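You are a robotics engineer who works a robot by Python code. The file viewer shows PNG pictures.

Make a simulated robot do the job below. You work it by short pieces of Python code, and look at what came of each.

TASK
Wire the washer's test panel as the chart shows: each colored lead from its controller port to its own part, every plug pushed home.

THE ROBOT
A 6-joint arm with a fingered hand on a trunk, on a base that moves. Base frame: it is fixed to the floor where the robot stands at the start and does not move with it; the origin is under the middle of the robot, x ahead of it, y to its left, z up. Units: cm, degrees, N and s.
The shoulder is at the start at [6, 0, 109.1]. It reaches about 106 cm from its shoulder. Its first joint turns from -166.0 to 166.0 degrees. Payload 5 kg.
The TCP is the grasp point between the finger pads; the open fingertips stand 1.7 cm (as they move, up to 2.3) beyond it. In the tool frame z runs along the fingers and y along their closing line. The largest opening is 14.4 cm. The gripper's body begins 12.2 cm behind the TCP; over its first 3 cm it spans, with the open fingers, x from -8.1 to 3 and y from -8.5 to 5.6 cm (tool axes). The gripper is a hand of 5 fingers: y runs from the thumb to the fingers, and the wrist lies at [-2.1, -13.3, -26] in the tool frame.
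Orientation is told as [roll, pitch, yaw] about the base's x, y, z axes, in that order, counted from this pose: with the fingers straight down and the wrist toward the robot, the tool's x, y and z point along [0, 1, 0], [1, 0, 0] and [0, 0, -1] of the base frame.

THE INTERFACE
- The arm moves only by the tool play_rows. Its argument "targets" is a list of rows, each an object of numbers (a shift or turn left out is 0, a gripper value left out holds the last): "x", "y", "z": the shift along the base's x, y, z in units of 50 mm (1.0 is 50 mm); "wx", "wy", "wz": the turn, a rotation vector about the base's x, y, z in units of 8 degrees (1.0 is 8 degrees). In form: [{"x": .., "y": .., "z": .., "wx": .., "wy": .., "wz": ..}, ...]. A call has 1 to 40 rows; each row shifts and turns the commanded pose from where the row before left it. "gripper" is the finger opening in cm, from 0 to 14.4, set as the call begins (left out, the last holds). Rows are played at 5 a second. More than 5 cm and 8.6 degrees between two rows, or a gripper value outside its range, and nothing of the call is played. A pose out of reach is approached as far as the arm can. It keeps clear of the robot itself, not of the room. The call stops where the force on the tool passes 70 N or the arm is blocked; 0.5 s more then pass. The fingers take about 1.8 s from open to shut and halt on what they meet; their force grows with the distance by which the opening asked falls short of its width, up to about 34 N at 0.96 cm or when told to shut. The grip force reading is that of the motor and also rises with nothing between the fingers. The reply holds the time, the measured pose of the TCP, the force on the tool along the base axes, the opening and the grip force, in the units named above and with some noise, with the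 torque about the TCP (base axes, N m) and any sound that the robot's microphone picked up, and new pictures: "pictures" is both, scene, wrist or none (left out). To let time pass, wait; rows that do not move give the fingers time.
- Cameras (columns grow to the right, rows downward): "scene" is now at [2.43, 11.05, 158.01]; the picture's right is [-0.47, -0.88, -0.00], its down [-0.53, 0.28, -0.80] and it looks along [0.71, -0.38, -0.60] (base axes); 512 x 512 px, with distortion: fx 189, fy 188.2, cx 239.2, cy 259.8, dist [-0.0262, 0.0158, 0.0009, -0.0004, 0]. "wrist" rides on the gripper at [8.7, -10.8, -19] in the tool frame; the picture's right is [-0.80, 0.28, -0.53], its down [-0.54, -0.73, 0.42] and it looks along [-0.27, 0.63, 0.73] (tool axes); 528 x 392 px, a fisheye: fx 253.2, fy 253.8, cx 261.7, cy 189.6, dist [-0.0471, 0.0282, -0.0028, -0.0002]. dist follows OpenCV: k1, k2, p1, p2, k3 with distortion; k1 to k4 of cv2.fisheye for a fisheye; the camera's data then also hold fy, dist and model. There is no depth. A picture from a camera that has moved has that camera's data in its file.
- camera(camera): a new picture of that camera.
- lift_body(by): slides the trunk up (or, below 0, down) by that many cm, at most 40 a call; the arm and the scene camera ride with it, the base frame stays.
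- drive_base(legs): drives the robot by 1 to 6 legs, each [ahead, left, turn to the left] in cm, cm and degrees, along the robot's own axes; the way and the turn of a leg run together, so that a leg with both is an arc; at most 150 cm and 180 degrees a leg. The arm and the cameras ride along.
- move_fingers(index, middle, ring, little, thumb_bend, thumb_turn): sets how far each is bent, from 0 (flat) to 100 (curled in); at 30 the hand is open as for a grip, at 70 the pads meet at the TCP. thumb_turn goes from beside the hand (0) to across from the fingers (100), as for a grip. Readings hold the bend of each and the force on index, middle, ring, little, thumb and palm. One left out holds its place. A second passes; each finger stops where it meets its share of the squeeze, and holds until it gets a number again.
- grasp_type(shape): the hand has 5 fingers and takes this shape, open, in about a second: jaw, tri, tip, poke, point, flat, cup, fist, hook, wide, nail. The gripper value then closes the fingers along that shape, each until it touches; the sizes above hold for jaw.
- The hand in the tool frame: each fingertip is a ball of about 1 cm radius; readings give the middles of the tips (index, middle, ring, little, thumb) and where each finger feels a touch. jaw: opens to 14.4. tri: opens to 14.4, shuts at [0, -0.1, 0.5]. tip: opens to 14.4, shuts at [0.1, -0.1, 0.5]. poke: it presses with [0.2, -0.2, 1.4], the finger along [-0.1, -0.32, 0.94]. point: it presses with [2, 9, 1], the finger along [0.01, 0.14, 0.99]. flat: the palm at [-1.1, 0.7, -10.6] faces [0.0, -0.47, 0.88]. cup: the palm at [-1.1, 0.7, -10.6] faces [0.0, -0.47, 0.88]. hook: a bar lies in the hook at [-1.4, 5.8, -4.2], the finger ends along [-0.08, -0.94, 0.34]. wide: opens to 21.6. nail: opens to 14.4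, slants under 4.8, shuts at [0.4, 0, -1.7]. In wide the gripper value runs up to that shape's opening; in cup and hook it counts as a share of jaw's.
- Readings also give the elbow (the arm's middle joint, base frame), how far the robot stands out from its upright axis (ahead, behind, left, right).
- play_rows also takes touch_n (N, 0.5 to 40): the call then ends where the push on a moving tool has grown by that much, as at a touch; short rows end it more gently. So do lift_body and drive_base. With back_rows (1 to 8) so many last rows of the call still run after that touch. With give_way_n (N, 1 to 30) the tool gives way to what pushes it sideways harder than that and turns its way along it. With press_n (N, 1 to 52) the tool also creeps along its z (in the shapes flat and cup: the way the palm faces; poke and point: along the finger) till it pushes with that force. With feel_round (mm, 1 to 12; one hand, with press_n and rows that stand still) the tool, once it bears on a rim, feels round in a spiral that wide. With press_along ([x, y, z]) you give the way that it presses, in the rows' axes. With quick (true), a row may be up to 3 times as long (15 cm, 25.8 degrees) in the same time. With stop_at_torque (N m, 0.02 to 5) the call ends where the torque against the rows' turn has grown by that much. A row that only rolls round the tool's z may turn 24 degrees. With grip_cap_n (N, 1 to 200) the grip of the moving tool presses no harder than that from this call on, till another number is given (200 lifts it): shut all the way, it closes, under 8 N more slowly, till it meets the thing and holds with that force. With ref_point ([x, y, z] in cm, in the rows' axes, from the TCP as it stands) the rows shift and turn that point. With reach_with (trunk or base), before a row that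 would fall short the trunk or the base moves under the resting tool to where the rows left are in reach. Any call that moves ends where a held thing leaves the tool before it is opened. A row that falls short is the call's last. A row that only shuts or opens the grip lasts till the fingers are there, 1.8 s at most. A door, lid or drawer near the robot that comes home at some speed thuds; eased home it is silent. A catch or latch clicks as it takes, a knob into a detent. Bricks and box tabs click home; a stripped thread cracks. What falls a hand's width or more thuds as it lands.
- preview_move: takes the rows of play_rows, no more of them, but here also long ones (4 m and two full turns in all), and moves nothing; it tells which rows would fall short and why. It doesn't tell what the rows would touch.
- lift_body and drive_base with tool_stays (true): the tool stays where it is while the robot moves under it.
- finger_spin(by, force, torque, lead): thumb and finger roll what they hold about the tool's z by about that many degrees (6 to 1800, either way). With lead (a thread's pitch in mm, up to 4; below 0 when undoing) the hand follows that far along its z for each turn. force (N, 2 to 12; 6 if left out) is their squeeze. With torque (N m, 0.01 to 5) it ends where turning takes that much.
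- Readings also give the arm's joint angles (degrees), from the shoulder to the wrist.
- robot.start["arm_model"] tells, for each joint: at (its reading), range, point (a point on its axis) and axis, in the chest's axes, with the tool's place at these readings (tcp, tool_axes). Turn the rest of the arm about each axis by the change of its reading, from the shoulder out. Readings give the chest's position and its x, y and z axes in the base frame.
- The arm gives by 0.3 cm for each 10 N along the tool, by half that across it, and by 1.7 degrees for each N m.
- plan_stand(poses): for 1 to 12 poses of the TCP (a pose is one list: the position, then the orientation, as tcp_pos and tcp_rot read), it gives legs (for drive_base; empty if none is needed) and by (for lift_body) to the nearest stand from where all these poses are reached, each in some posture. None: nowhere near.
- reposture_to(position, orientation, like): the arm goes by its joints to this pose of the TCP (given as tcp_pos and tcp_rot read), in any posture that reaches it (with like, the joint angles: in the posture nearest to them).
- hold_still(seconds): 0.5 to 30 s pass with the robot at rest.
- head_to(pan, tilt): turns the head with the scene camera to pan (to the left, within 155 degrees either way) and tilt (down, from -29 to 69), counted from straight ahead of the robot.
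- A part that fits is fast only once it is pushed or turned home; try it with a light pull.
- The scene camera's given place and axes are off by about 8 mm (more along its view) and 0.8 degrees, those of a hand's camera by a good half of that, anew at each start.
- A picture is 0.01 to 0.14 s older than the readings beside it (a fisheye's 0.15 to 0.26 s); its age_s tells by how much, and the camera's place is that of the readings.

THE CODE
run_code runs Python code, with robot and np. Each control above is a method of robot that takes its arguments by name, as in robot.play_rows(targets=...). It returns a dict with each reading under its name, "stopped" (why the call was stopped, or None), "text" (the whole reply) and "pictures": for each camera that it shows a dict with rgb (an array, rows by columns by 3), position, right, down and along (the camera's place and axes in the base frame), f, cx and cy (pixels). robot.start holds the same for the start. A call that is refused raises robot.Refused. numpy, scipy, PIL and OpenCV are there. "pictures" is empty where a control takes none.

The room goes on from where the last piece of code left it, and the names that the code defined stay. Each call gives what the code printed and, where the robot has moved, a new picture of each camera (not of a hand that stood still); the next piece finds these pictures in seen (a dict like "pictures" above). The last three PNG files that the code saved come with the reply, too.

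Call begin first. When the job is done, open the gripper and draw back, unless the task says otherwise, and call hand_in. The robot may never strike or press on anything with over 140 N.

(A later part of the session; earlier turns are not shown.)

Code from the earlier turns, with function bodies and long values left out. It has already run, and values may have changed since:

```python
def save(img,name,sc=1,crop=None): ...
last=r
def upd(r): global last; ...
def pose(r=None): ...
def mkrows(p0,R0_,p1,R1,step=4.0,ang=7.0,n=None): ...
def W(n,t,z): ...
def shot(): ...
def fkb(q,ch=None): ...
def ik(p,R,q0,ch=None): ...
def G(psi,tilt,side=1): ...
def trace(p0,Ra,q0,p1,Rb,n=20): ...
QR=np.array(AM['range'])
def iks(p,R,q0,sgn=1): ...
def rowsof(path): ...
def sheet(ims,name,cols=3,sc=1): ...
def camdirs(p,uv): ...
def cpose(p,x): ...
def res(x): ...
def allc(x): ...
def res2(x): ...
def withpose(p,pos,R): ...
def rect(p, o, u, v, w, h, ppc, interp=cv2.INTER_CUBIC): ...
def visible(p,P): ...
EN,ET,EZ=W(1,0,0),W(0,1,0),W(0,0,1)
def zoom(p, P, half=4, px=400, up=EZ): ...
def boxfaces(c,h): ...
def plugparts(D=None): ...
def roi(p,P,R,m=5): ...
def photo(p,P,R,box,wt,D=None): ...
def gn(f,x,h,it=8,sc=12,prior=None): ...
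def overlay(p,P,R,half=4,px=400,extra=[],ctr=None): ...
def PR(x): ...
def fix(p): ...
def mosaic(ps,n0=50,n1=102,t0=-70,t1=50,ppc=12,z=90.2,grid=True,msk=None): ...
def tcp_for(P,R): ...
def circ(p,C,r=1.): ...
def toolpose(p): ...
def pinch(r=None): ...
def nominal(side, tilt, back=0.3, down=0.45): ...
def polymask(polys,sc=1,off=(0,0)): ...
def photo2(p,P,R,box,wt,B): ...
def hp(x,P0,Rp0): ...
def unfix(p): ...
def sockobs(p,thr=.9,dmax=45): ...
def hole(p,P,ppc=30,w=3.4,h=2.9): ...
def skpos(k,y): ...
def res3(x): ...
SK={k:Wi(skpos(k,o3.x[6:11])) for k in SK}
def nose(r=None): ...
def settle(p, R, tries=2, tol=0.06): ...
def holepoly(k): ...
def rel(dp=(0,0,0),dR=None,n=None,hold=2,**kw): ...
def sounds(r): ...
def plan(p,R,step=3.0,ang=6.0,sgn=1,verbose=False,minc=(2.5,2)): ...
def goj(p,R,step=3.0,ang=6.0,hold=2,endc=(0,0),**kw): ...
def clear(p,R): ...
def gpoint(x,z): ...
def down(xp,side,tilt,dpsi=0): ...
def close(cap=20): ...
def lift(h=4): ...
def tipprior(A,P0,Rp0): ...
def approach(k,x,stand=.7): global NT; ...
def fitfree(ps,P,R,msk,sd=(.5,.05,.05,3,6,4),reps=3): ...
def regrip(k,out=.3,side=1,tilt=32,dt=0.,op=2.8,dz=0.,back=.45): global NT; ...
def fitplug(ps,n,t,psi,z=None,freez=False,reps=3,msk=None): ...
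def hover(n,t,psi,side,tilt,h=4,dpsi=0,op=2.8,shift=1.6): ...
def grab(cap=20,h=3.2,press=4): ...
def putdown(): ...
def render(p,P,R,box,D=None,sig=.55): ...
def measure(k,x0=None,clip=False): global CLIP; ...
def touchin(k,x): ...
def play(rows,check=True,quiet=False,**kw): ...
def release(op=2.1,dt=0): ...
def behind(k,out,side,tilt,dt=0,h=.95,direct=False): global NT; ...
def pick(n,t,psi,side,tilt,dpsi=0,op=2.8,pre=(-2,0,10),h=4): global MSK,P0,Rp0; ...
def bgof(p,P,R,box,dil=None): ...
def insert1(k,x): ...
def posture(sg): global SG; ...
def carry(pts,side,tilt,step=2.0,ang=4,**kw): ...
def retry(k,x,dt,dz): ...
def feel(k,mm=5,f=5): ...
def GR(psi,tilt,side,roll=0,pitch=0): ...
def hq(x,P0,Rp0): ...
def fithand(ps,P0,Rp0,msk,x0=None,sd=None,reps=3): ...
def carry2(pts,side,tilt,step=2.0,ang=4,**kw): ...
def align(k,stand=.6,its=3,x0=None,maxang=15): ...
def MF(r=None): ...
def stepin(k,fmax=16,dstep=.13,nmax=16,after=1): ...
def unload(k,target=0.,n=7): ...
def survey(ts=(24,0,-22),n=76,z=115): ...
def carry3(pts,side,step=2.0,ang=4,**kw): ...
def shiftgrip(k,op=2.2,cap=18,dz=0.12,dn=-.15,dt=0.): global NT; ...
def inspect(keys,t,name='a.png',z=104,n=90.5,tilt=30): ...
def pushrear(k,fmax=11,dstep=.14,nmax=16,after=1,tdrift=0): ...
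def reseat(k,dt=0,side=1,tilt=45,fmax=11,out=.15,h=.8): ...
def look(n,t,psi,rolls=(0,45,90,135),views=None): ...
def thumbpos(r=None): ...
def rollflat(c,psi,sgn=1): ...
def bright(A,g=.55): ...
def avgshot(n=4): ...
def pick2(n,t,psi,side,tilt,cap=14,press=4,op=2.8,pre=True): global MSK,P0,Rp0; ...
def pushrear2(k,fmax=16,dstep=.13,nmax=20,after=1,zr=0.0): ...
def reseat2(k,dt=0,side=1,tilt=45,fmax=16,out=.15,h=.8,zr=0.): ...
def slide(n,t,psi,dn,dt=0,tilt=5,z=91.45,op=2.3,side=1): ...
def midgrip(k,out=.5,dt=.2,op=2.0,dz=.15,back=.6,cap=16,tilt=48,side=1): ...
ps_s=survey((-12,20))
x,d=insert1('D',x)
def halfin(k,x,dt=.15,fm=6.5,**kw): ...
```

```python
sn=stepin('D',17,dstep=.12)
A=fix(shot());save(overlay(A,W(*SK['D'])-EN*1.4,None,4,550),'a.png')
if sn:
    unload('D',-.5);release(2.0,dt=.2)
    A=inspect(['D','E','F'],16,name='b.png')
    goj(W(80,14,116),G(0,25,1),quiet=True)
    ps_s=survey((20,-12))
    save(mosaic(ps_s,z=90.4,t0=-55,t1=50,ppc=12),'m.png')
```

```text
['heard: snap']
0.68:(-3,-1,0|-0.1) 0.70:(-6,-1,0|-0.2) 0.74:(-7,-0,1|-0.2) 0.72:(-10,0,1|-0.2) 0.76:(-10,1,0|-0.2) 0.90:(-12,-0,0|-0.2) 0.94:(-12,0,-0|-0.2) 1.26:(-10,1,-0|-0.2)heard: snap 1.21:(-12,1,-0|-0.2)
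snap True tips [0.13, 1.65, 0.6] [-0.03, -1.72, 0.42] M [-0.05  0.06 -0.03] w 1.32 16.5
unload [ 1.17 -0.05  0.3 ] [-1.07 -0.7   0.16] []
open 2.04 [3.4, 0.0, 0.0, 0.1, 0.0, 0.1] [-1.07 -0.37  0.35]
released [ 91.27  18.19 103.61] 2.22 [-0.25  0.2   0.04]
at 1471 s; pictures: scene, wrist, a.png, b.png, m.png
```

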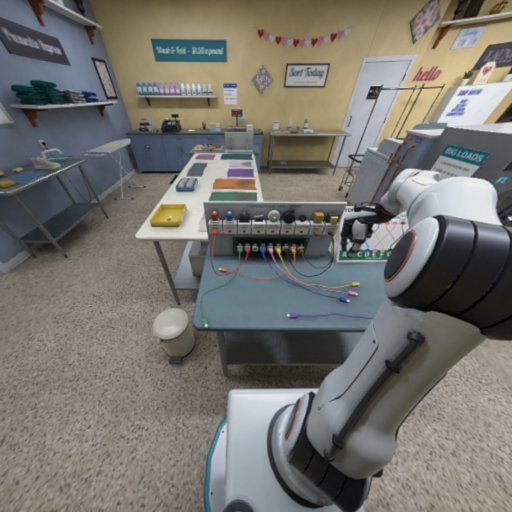

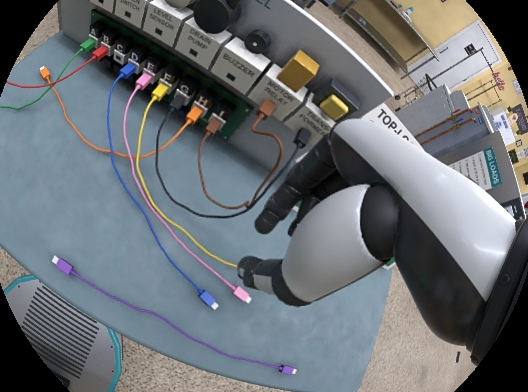

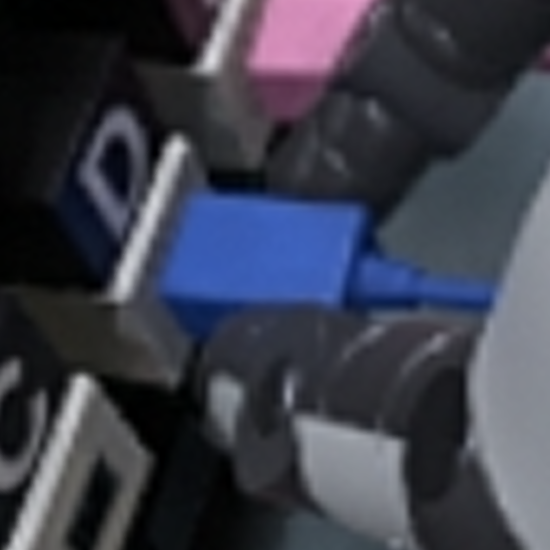

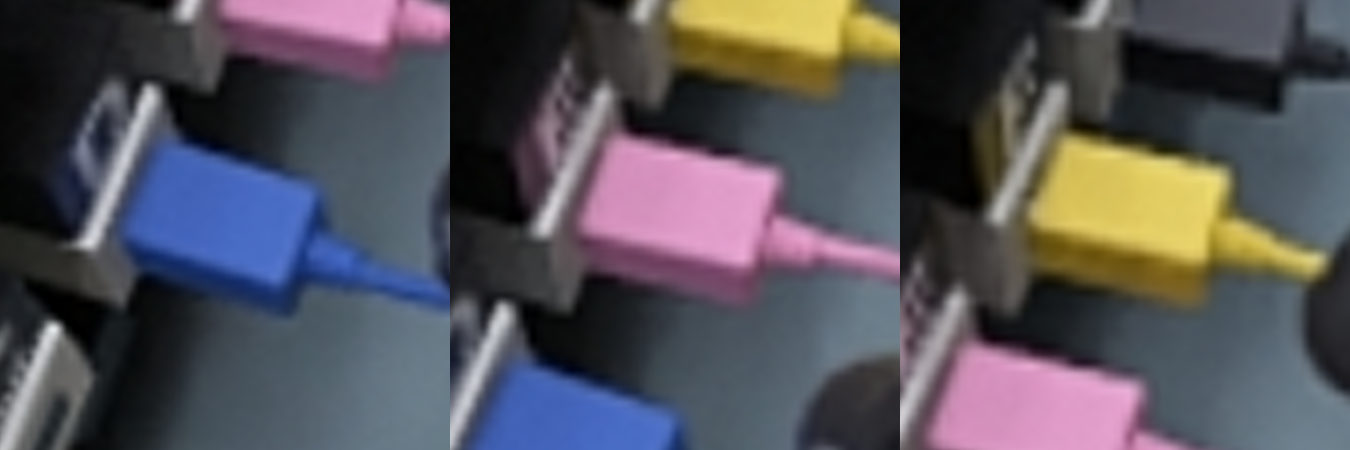

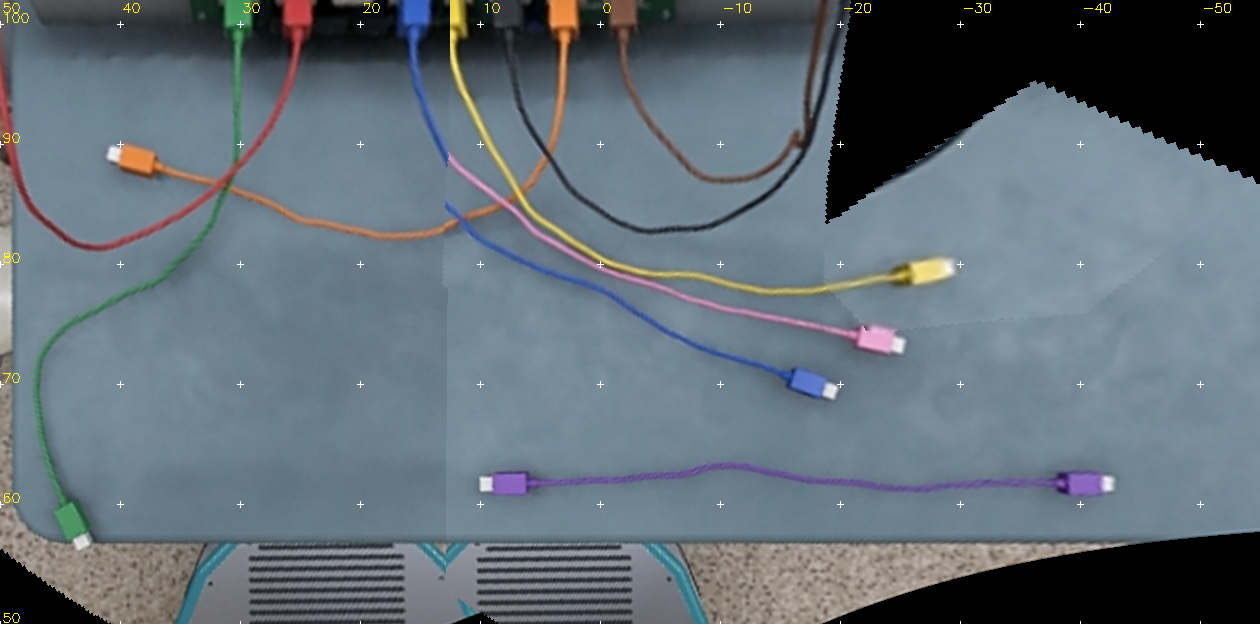

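```python
for (n,t,z,psi,tl) in [(59.7,7.3,101.3,90,42),(61.7,7.3,91.2,90,42),(63,16,96,90,40),(66,26,100,90,36),(70,26,103,85,34),(77,23,106,55,20),(84,22,104.5,10,28),(89,21.87,99.5,0,42)]:
    R=G(psi,tl,1);p=tcp_for(W(n,t,z),R);q=iks(p,R,last['joint angles'],1);print(n,t,z,psi,None if q is None else q.round(),np.round(clear(p,R),1))
print(QR)
```

```text
59.7 7.3 101.3 90 [ 48.   5.   0. 136.  46.  73. -99.] [11.3 31.1]
61.7 7.3 91.2 90 [  46.   22.    0.  134.   59.   65. -112.] [ 1.2 29.1]
63 16 96 90 [  32.    8.    0.  143.   68.   57. -103.] [ 6.  27.8]
66 26 100 90 [ 11.  -3.   0. 144.  79.  40. -85.] [10.  24.8]
70 26 103 85 [  7.  -4.   0. 139.  75.  32. -69.] [13. 21.]
77 23 106 55 [-10.  -3.   0. 127. -47.  25.  80.] [16.  14.9]
84 22 104.5 10 [-21.  15.   0. 110. -73.  62. 130.] [14.5 12.3]
89 21.87 99.5 0 [-23.  28.   0. 107. -89.  63. 162.] [9.5 7.7]
[[-164.  164.]
 [ -84.  118.]
 [   0.    0.]
 [   2.  147.]
 [-164.  164.]
 [-164.  164.]
 [-172.  172.]]
at 1471 s; pictures: none, as the robot has not moved
```

```python
x=pick2(61.7,7.3,90,1,42,cap=18,op=2.6)
carry3([(64,16,97,90,38),(68,26,101,88,34),(77,24,106,55,20),(84,22,104.5,10,28),(89,21.87,99.8,0,42)],1)
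x,d=insert1('C',x);print(last['fingertips'][0],last['fingertips'][4],last['finger forces'])
```

```text
plug [61.75  7.34 90.62 91.3 ] 7.6 q [48.0, 14.2, 0.0, 136.5, 52.2, 68.4, -107.6]
down [61.93  6.94 91.44] want [61.76  7.04 91.2 ] F [-0.2   0.18  1.66] [-0.02, 0.04, -0.02] [0.0, 0.0, 0.0, 0.0, 1.5, 0.0] [0.09, 2.33, 0.49] [0.05, -2.43, 0.52]
closed [61.95  6.93 91.39] 1.35 [8.2, 0.0, 0.0, 0.1, 9.0, 0.0] [[0.1, 0.75, 0.68], None, None, None, [0.03, -1.19, 0.65]] [-0.52 -0.15  2.65]
lifted [62.12  7.02 94.45] 1.36 [8.0, 0.0, 0.0, 0.1, 8.0, 0.0] [[0.08, 0.8, 0.6], None, None, None, [0.1, -0.99, 0.41]] [0.08, 1.45, 0.58] [0.11, -1.96, 0.42] None
inhand [ 0.14  0.1  -0.17  0.23  3.81 -0.17] 4.7
carry [63.94 15.97 96.95] 1.37 7.7 [ 0.05 -0.19 -0.4 ] [30.4, 5.5, 0.0, 141.6, 66.8, 54.9, -98.2]
carry [ 67.96  26.06 101.07] 1.24 12.2 [-0.47 -0.55 -1.  ] [8.3, -3.4, 0.0, 141.0, 76.8, 34.8, -76.7]
lin 0 0 20 clear [11.03 14.91] q1 [-12.  -3.   0. 126. -48.  26.  81.]
carry [ 76.93  23.98 106.31] 1.28 7.6 [ 0.4   0.42 -0.5 ] [-11.4, -3.3, 0.0, 126.9, -49.0, 25.6, 82.5]
carry [ 83.89  21.85 104.37] 1.3 9.5 [-0.82  0.71  0.1 ] [-21.0, 15.3, 0.0, 109.8, -73.2, 61.8, 130.0]
carry [89.2  21.85 99.83] 1.28 7.5 [-0.48 -0.13 -0.5 ] [-22.7, 27.3, 0.0, 106.4, -88.3, 62.9, 160.9]
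clear at home [9.2 1.9]
inhand [ 0.3   0.03 -0.29  0.14 -0.81 -0.86] 5.4 nose [-1.58 -0.16 -0.02] ang [ 0.22 -0.55 -1.29]
inhand [ 0.26  0.06 -0.21  0.12  0.59 -1.11] 5.8 nose [-0.77 -0.15 -0.07] ang [ 0.14  0.08 -1.64]
inhand [ 0.26  0.05 -0.21  0.46  0.77 -0.82] 5.5 nose [-0.82 -0.01 -0.01] ang [ 0.47  0.46 -1.29]
touch: kin [0.06 0.07 0.26] vis [0.   0.05 0.1 ] [-0.68  1.97 -0.63] inhand [ 0.22  0.03 -0.27 -0.66  1.75 -0.19] 5.3 F [-0.64 -0.38 -0.31] M [-0.02  0.02  0.02]
[0.13, 1.59, 0.58] [0.13, -1.88, 0.36] [7.2, 0.1, 0.1, 0.0, 7.0, 0.1]
at 1506 s; pictures: scene, wrist, a.png
```

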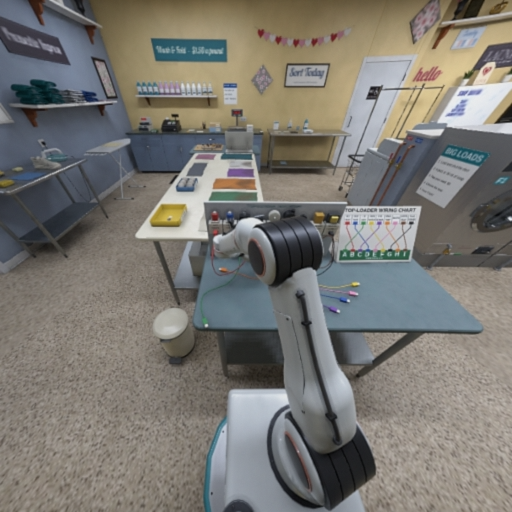

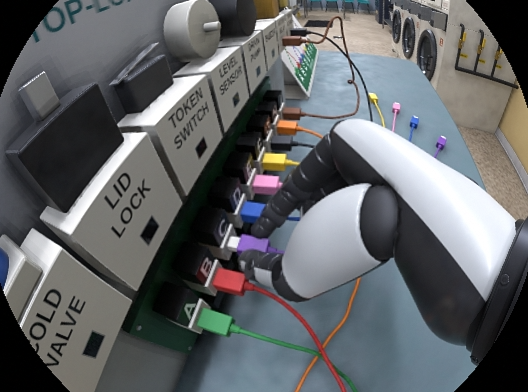

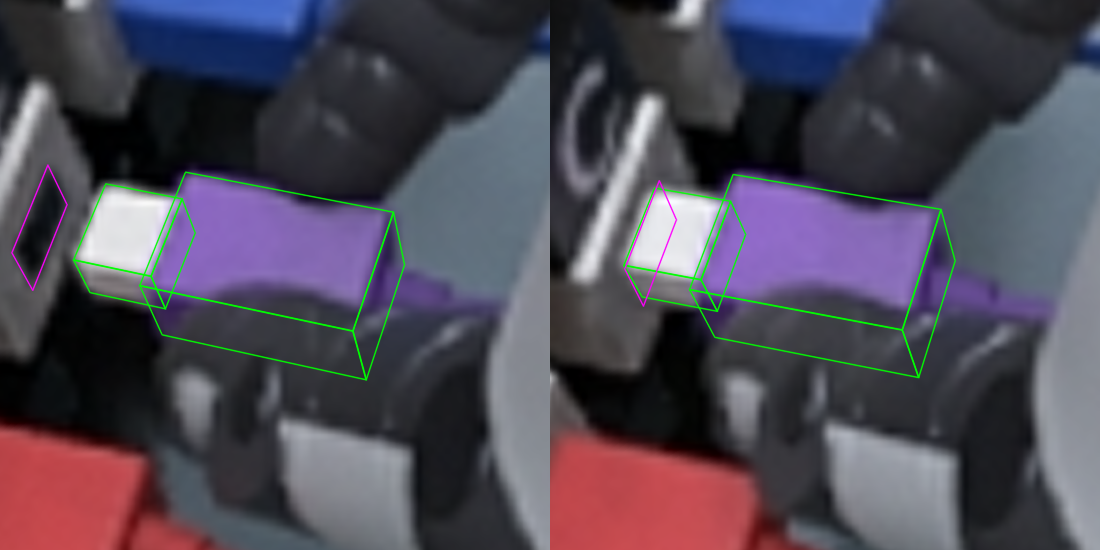

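```python
x,d=retry('C',x,-.04,-.2)
```

```text
pre [-0.36  0.18 -0.09]
touch: kin [ 0.34 -0.02 -0.02] vis [ 0.17  0.07 -0.23] [-0.44  2.73 -2.51] inhand [ 0.18  0.06 -0.15 -0.5   2.57 -1.98] 4.8 F [-1.46 -1.64 -0.49] M [ 0.02  0.01 -0.05]
at 1510 s; pictures: scene, wrist, a.png
```

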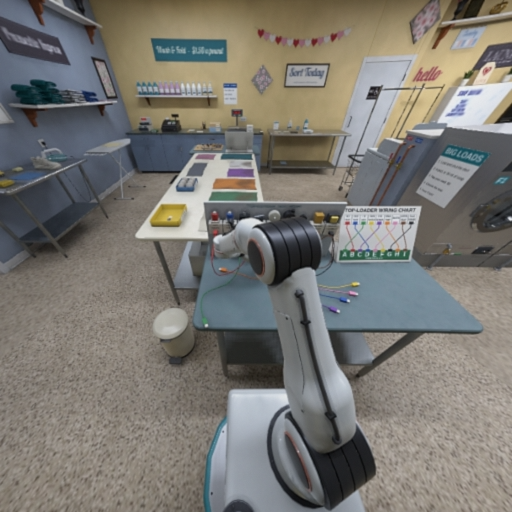

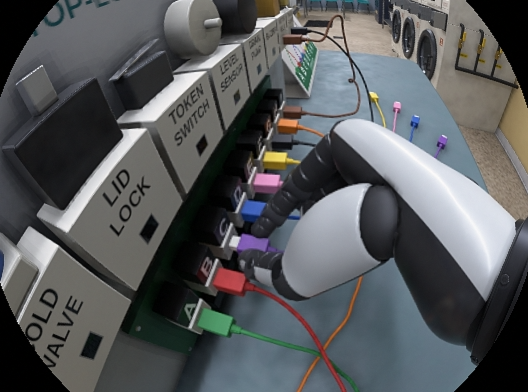

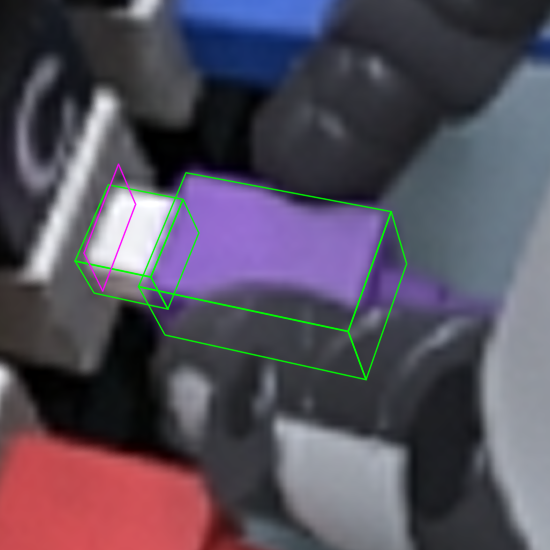

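```python
sn=stepin('C',6.5,dstep=.12,nmax=9)
A,x,e,P,Rp,d,ang=measure('C',x,True);print(x,e,d,ang);save(overlay(A,P,Rp,4.5,600,extra=[holepoly('C')]),'a.png');print(last['finger forces'],last.get('touch'))
```

```text
0.40:(-3,-1,0|0.1) 0.42:(-5,-1,-0|-0.1) 0.68:(-4,-1,0|-0.1) 0.65:(-5,-1,0|-0.1) 0.68:(-6,-1,1|-0.1) 0.75:(-7,-0,0|-0.1)
snap False tips [0.11, 1.54, 0.58] [0.06, -1.83, 0.37] M [-0.03  0.06  0.01] w 1.29 17.2
[ 0.16 -0.01 -0.32 -1.82  4.73  0.41] 4.267046820794889 [ 0.51 -0.13 -0.44] [-1.74  5.16 -0.02]
[17.1, 0.0, 0.0, 0.1, 17.5, 0.1] [[0.2, 0.79, 0.58], None, None, None, [0.19, -0.99, 0.5]]
at 1515 s; pictures: scene, wrist, a.png
```

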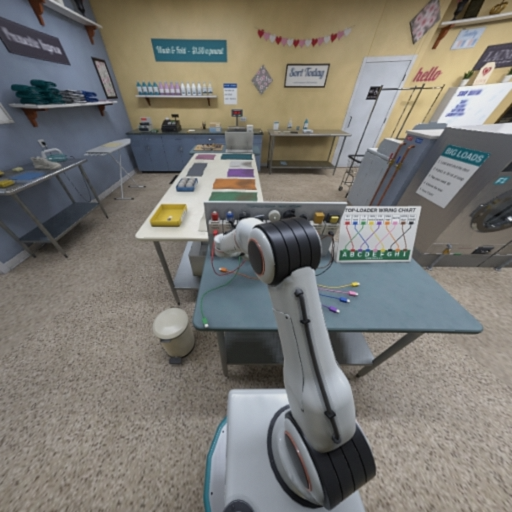

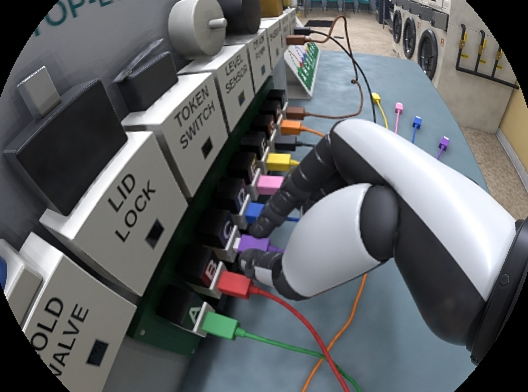

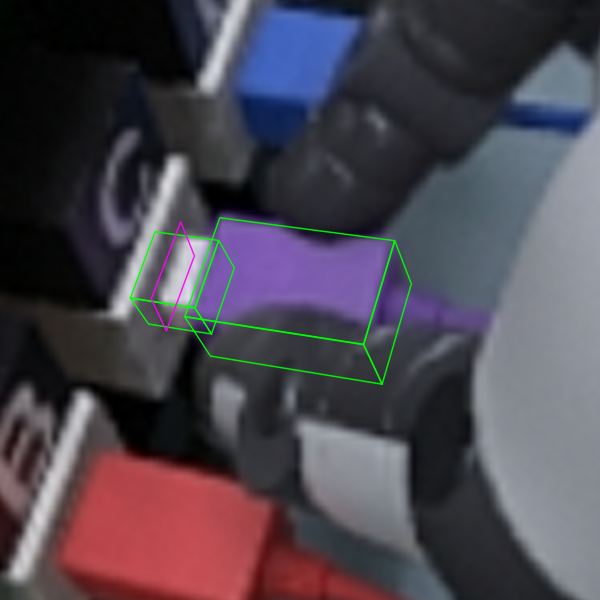

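```python
unload('C',-1.0)
r=upd(robot.play_rows(targets=[{}]*4,gripper=1.9));print('open',r['width'],r['finger forces'],MF())
rel(W(-.3,0,1.6))
ims=midgrip('C',out=.55,dt=0.,op=1.9,dz=.18,back=.75);sheet(ims,'a.png',2)
```

```text
unload [ 0.66 -0.16  0.03] [-1.85  0.67  0.47] []
open 1.99 [1.0, 0.0, 0.1, 0.0, 1.1, 0.0] [-1.11  0.07  0.73]
around [-0.07 -0.16  0.02] [2.1, 0.1, 0.0, 0.1, 1.9, 0.0] [-1.62 -0.14 -0.1 ]
closed [-2.77 -0.17  0.2 ] 1.65 [6.0, 0.1, 0.0, 0.0, 5.6, 0.0] [0.11, 1.59, 0.56] [-0.01, -1.87, 0.32] [-0.58  0.03  0.05] [[0.08, 0.78, 0.53], None, None, None, [0.19, -1.02, 0.34]]
at 1529 s; pictures: scene, wrist, a.png
```

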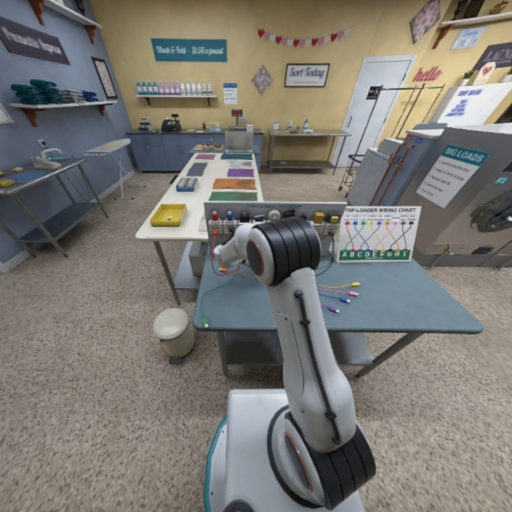

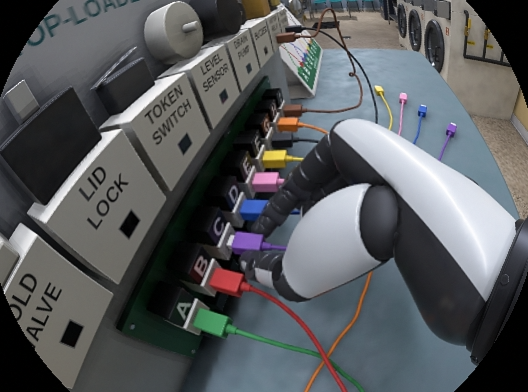

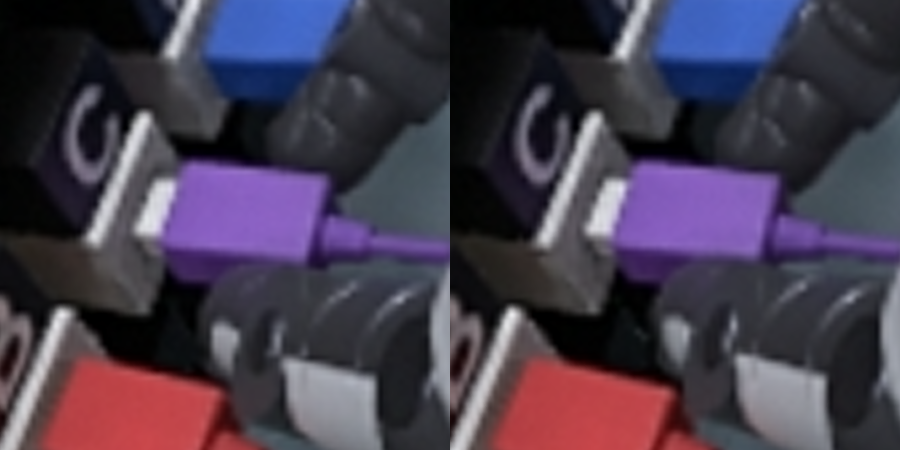

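```python
close(17);close(17)
sn=stepin('C',17,dstep=.12)
A=fix(shot());save(overlay(A,W(*SK['C'])-EN*1.4,None,5,600),'a.png');print(last['finger forces'],last.get('touch'))
```

```text
closed [93.91 21.7  98.58] 1.65 [6.1, 0.1, 0.1, 0.0, 5.8, 0.0] [[0.08, 0.85, 0.45], None, None, None, [0.05, -0.94, 0.39]] [-0.83 -0.19  0.26]
closed [93.91 21.7  98.58] 1.65 [6.0, 0.1, 0.0, 0.0, 5.7, 0.0] [[0.09, 0.84, 0.52], None, None, None, [0.11, -0.99, 0.39]] [-0.52 -0.24 -0.18]
['heard: snap']
0.62:(-3,-0,0|-0.1) 0.58:(-6,-0,0|-0.1) 0.63:(-8,-0,-0|-0.1) 0.54:(-10,1,1|-0.1) 0.73:(-11,0,1|-0.1) 0.75:(-12,0,0|-0.1) 0.80:(-14,1,1|-0.1) 1.14:(-12,1,1|-0.0)heard: snap 1.27:(-12,1,0|-0.0)
snap True tips [0.11, 1.54, 0.58] [0.1, -1.81, 0.41] M [-0.06  0.02 -0.07] w 1.53 19.2
[19.2, 0.0, 0.0, 0.1, 16.5, 0.1] [[0.05, 1.19, 0.45], None, None, None, [0.19, -1.09, 0.39]]
at 1538 s; pictures: scene, wrist, a.png
```

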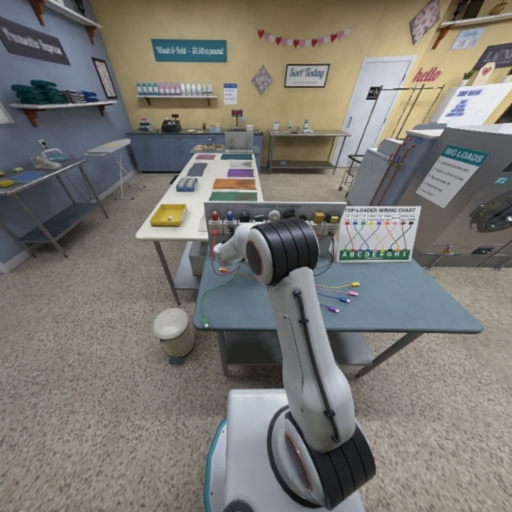

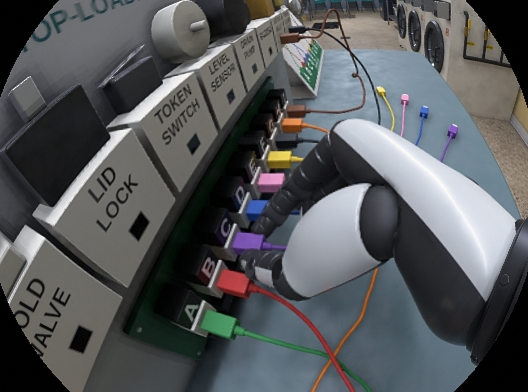

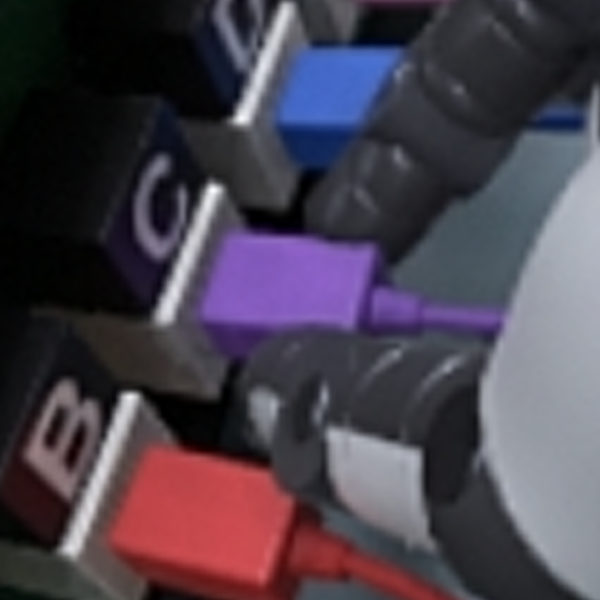

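```python
unload('C',-.5);release(1.85,dt=0)
A=inspect(['B','C','D'],21,name='b.png')
A2=inspect(['A','B','C'],26,name='a.png',n=90.5,z=104.5)
goj(W(80,18,116),G(0,25,1),quiet=True)
ps_s=survey((20,-12))
save(mosaic(ps_s,z=90.4,t0=-55,t1=50,ppc=12),'m.png')
```

```text
unload [ 0.95 -0.01  0.27] [-0.78 -0.03 -0.2 ] []
open 1.74 [6.0, 0.0, 0.1, 0.0, 5.8, 0.1] [-0.79 -0.04  0.77]
released [ 90.87  21.87 103.54] 2.0 [0.21 0.17 0.49]
at 1562 s; pictures: scene, wrist, b.png, a.png, m.png
```

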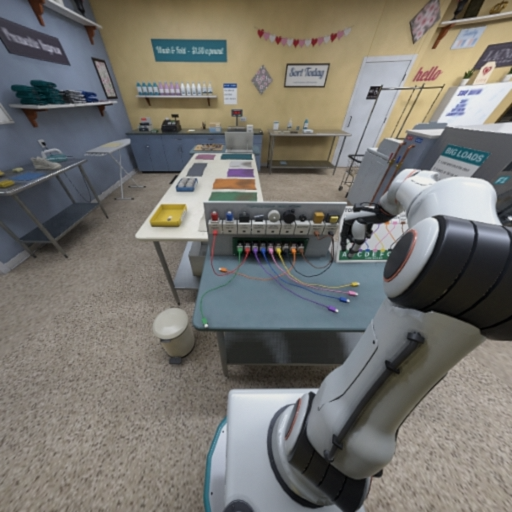

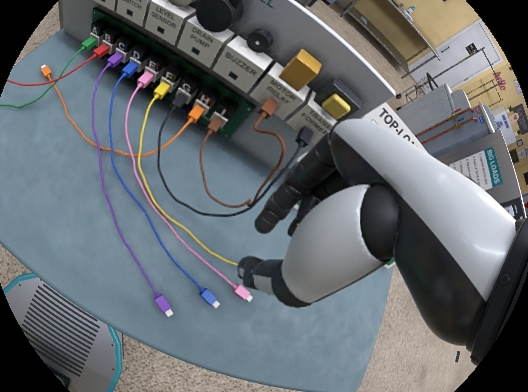

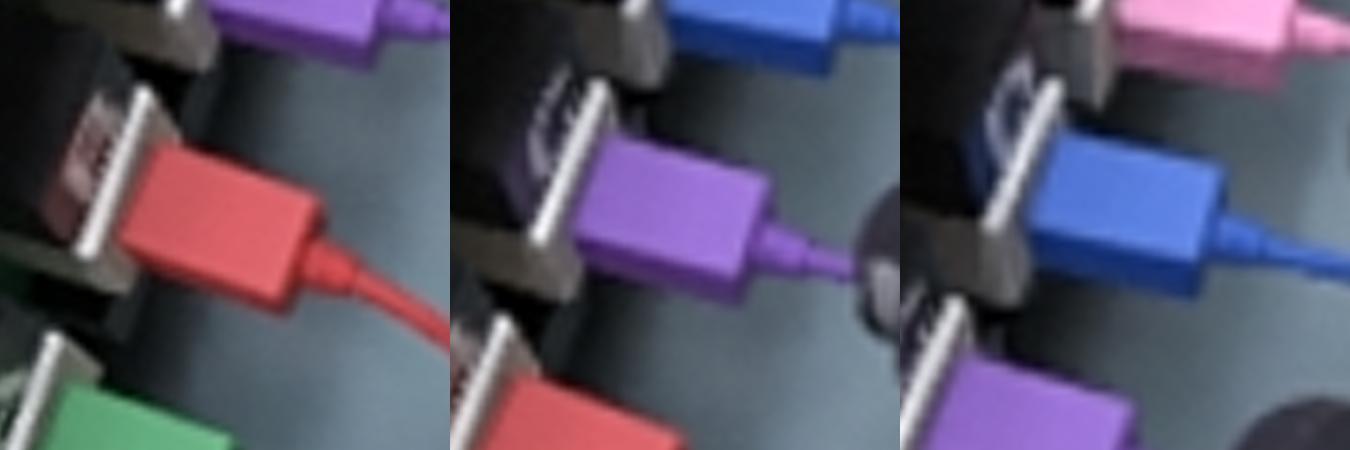

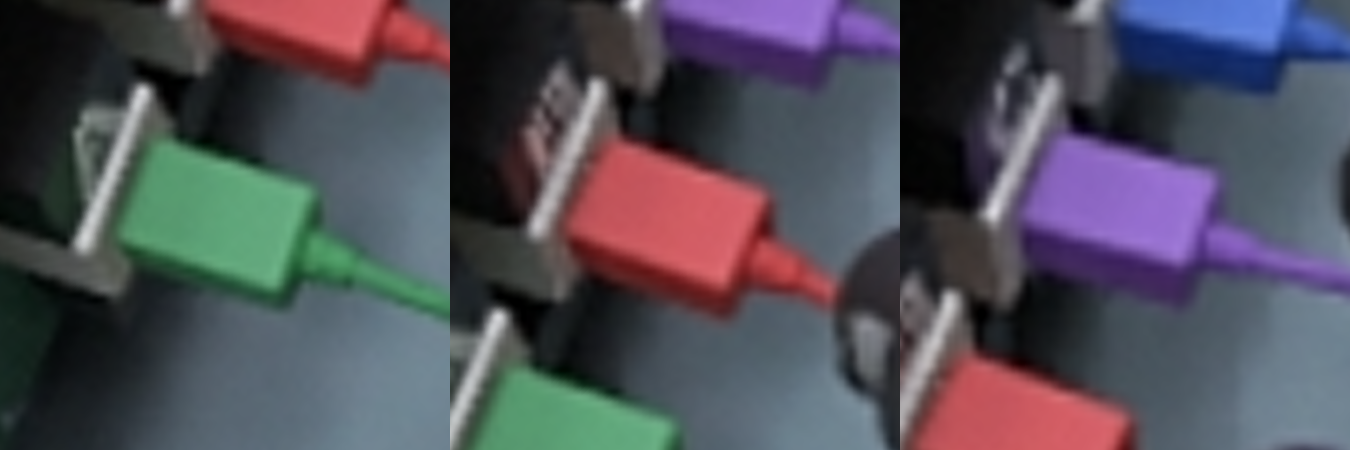

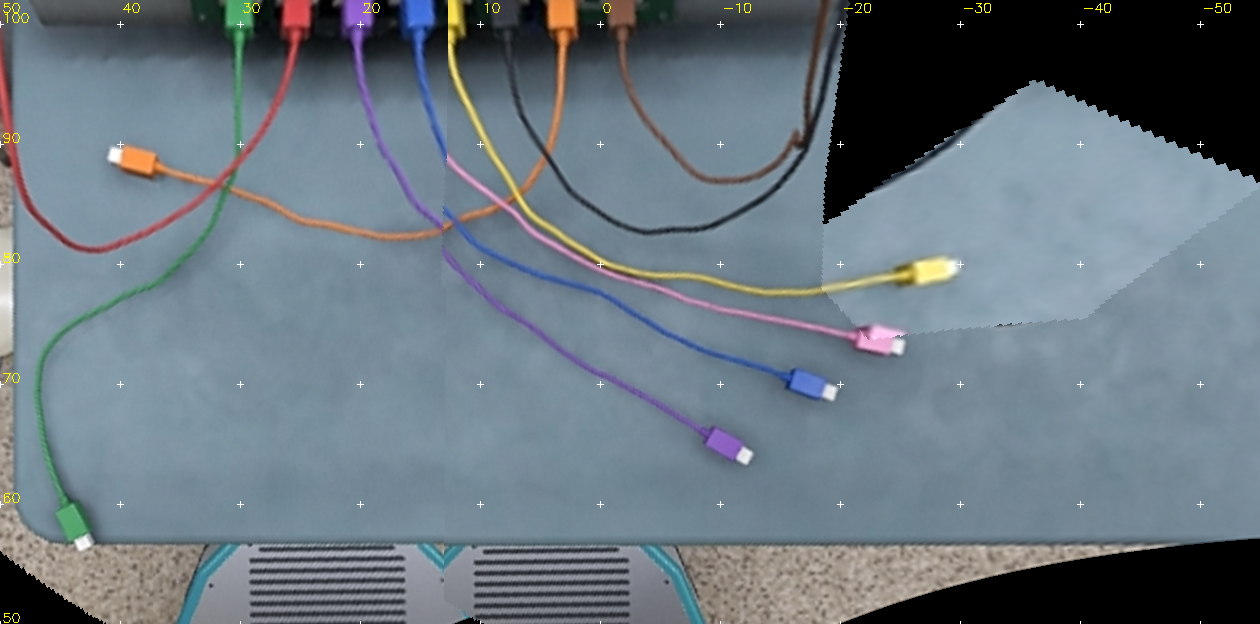

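```python
R=G(0,25,1)
goj(tcp_for(W(78,22,106),R),R,quiet=True)
upd(robot.play_rows(targets=[{}]*5,gripper=0,grip_cap_n=8))
goj(tcp_for(W(85.2,22.3,95),R),R,quiet=True,hold=3);print(last['joint angles'],clear(*pose()))
A=fix(shot());save(A['rgb'],'a.png',2)
r=play(mkrows(np.zeros(3),np.eye(3),[0,0,90.3-pinch()[2]],np.eye(3),n=14),check=False,quiet=True,touch_n=2.)
print(pinch(),r['finger forces'],MF(),r['fingertips'][0],r['fingertips'][4])
```

```text
[-22.3, 30.0, 0.0, 102.0, -72.9, 67.1, 138.1] (np.float64(4.882464428366049), np.float64(9.378200990583721))
[85.35 22.34 91.42] [0.1, 0.0, 0.0, 0.1, 0.1, 0.0] [-0.56  0.15  0.8 ] [0.31, 0.63, 0.64] [-0.03, -0.95, 0.39]
at 1575 s; pictures: scene, wrist, a.png
```

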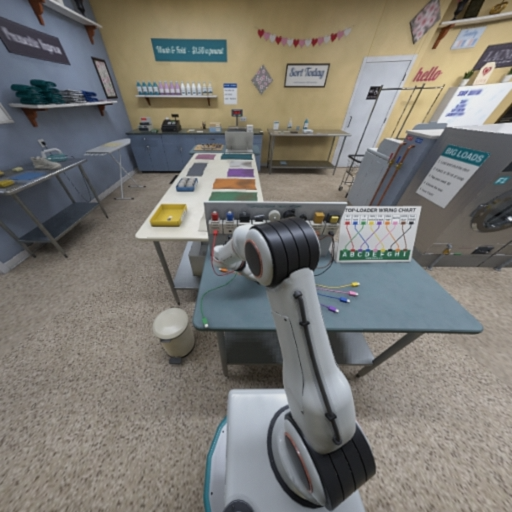

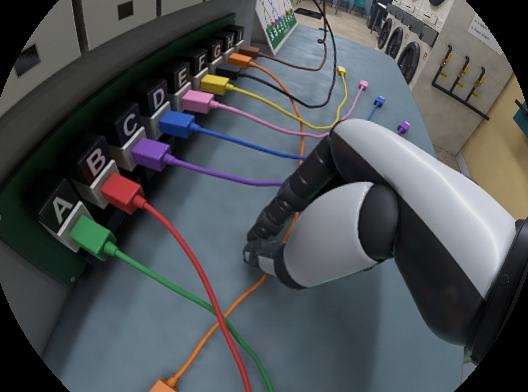

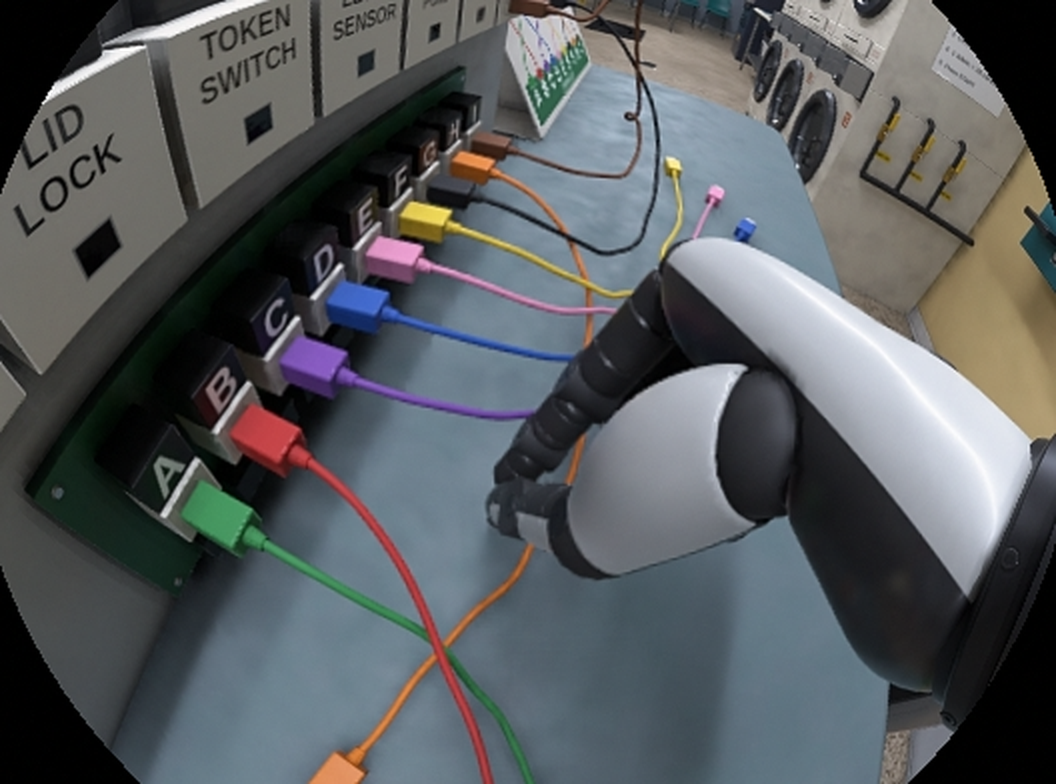

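```python
r=upd(robot.play_rows(targets=[{}]*6,press_n=1.5,press_along=[0,0,-1]));print(pinch(),r['finger forces'],MF())
r=upd(robot.play_rows(targets=mkrows(np.zeros(3),np.eye(3),W(-7,.5,0),np.eye(3),n=14),press_n=1.5,press_along=[0,0,-1]));print(pinch(),r['finger forces'],MF(),r['stopped'])
A=fix(shot());save(A['rgb'],'a.png',2)
```

```text
[85.12 22.24 91.51] [0.0, 0.0, 0.0, 0.0, 0.1, 0.0] [-0.43  0.17  1.51]
[78.31 22.85 91.45] [0.1, 0.1, 0.1, 0.0, 0.1, 0.1] [ 0.56 -0.88  0.5 ] None
at 1580 s; pictures: scene, wrist, a.png
```

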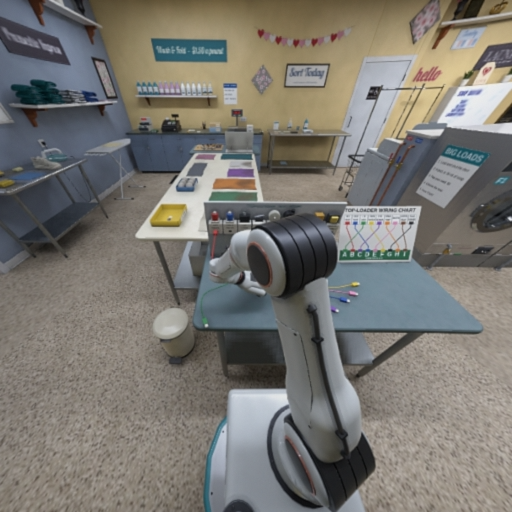

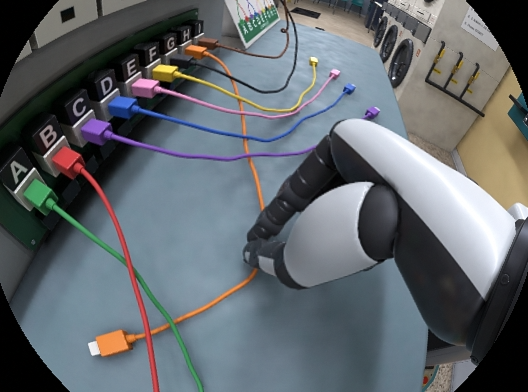

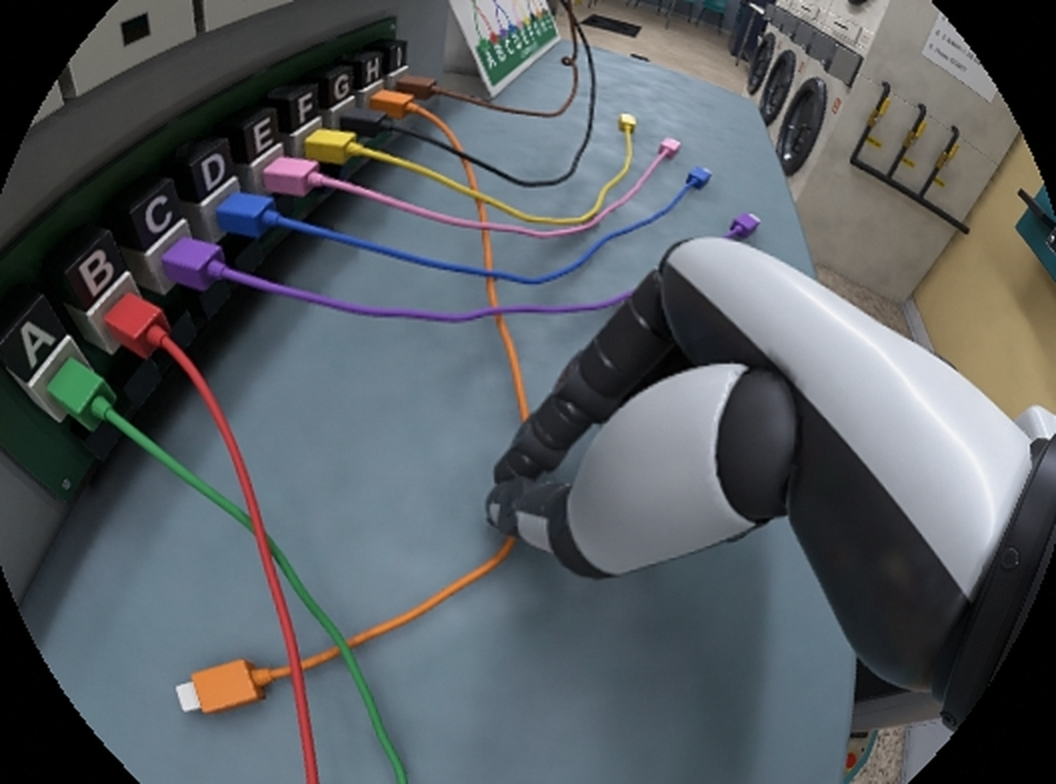

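```python
r=upd(robot.play_rows(targets=mkrows(np.zeros(3),np.eye(3),W(-5,-3.5,0),np.eye(3),n=14),press_n=1.5,press_along=[0,0,-1]));print(pinch(),r['finger forces'],MF(),r['stopped'],r['joint angles'])
A=fix(shot());save(A['rgb'],'a.png',2)
```

```text
[73.26 19.37 91.44] [0.0, 0.0, 0.0, 0.0, 0.0, 0.1] [1.26 1.08 2.1 ] None [-25.1, 19.6, 0.0, 125.7, -77.5, 60.3, 155.4]
at 1585 s; pictures: scene, wrist, a.png
```

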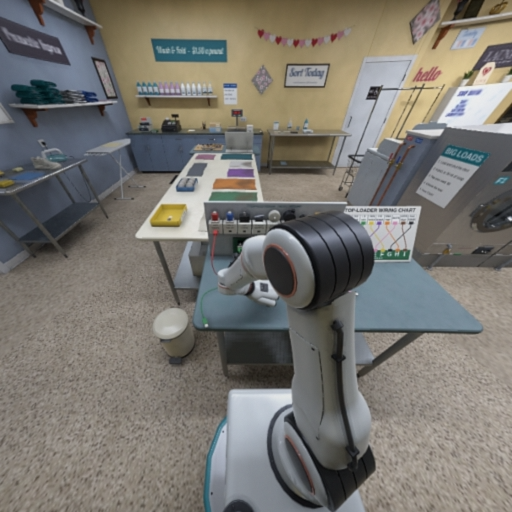

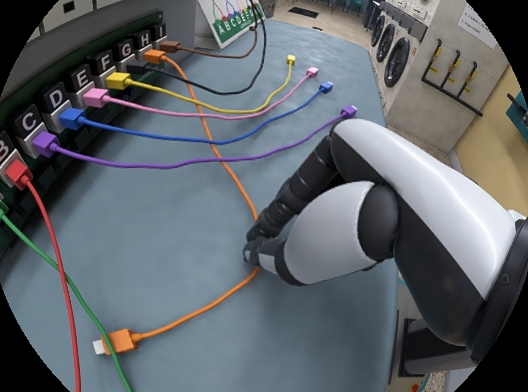

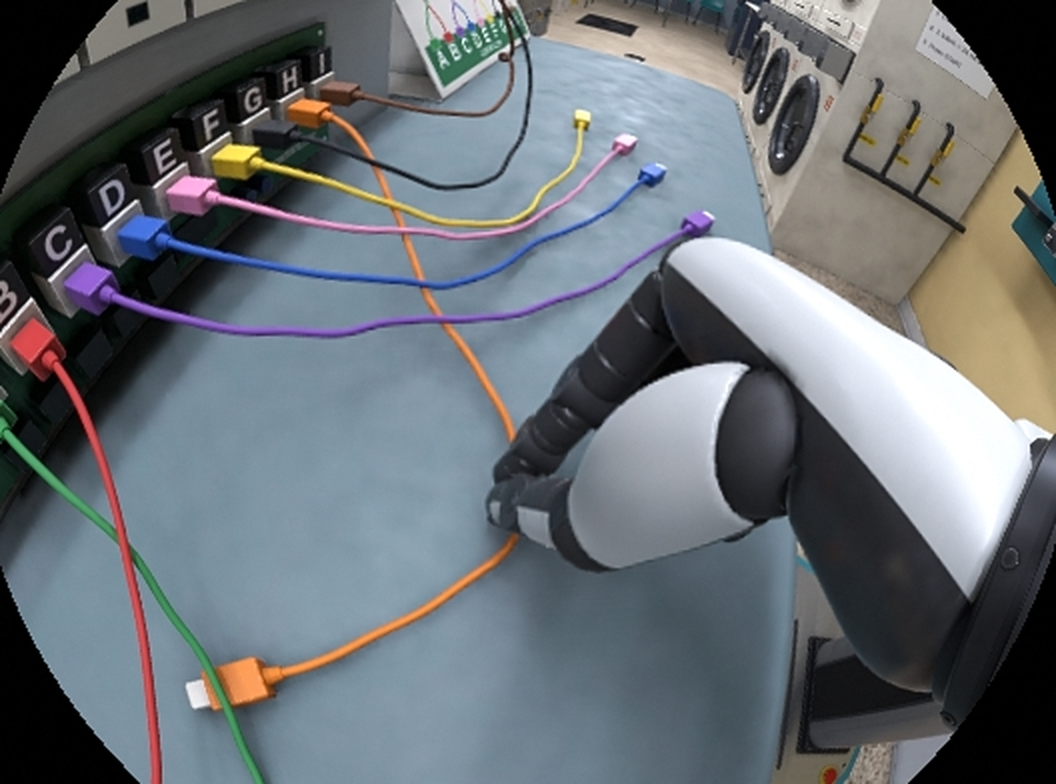

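```python
r=upd(robot.play_rows(targets=mkrows(np.zeros(3),np.eye(3),W(-5,-1,0),np.eye(3),n=12),press_n=1.5,press_along=[0,0,-1]));print(pinch(),r['finger forces'],MF(),r['stopped'],r['joint angles'])
rel(W(1,0,.3),hold=0);rel(W(1,0,5))
goj(tcp_for(W(72,20,104),G(0,25,1)),G(0,25,1),quiet=True,gripper=2.6)
ps_s=survey((20,),n=72)
save(mosaic(ps_s,z=90.4,t0=-5,t1=50,ppc=18),'m.png')
```

```text
[68.43 18.33 91.49] [0.1, 0.0, 0.0, 0.1, 0.0, 0.0] [ 4.47 -1.14  2.8 ] None [-26.9, 14.1, 0.0, 134.3, -78.5, 59.8, 159.8]
at 1600 s; pictures: scene, wrist, m.png
```

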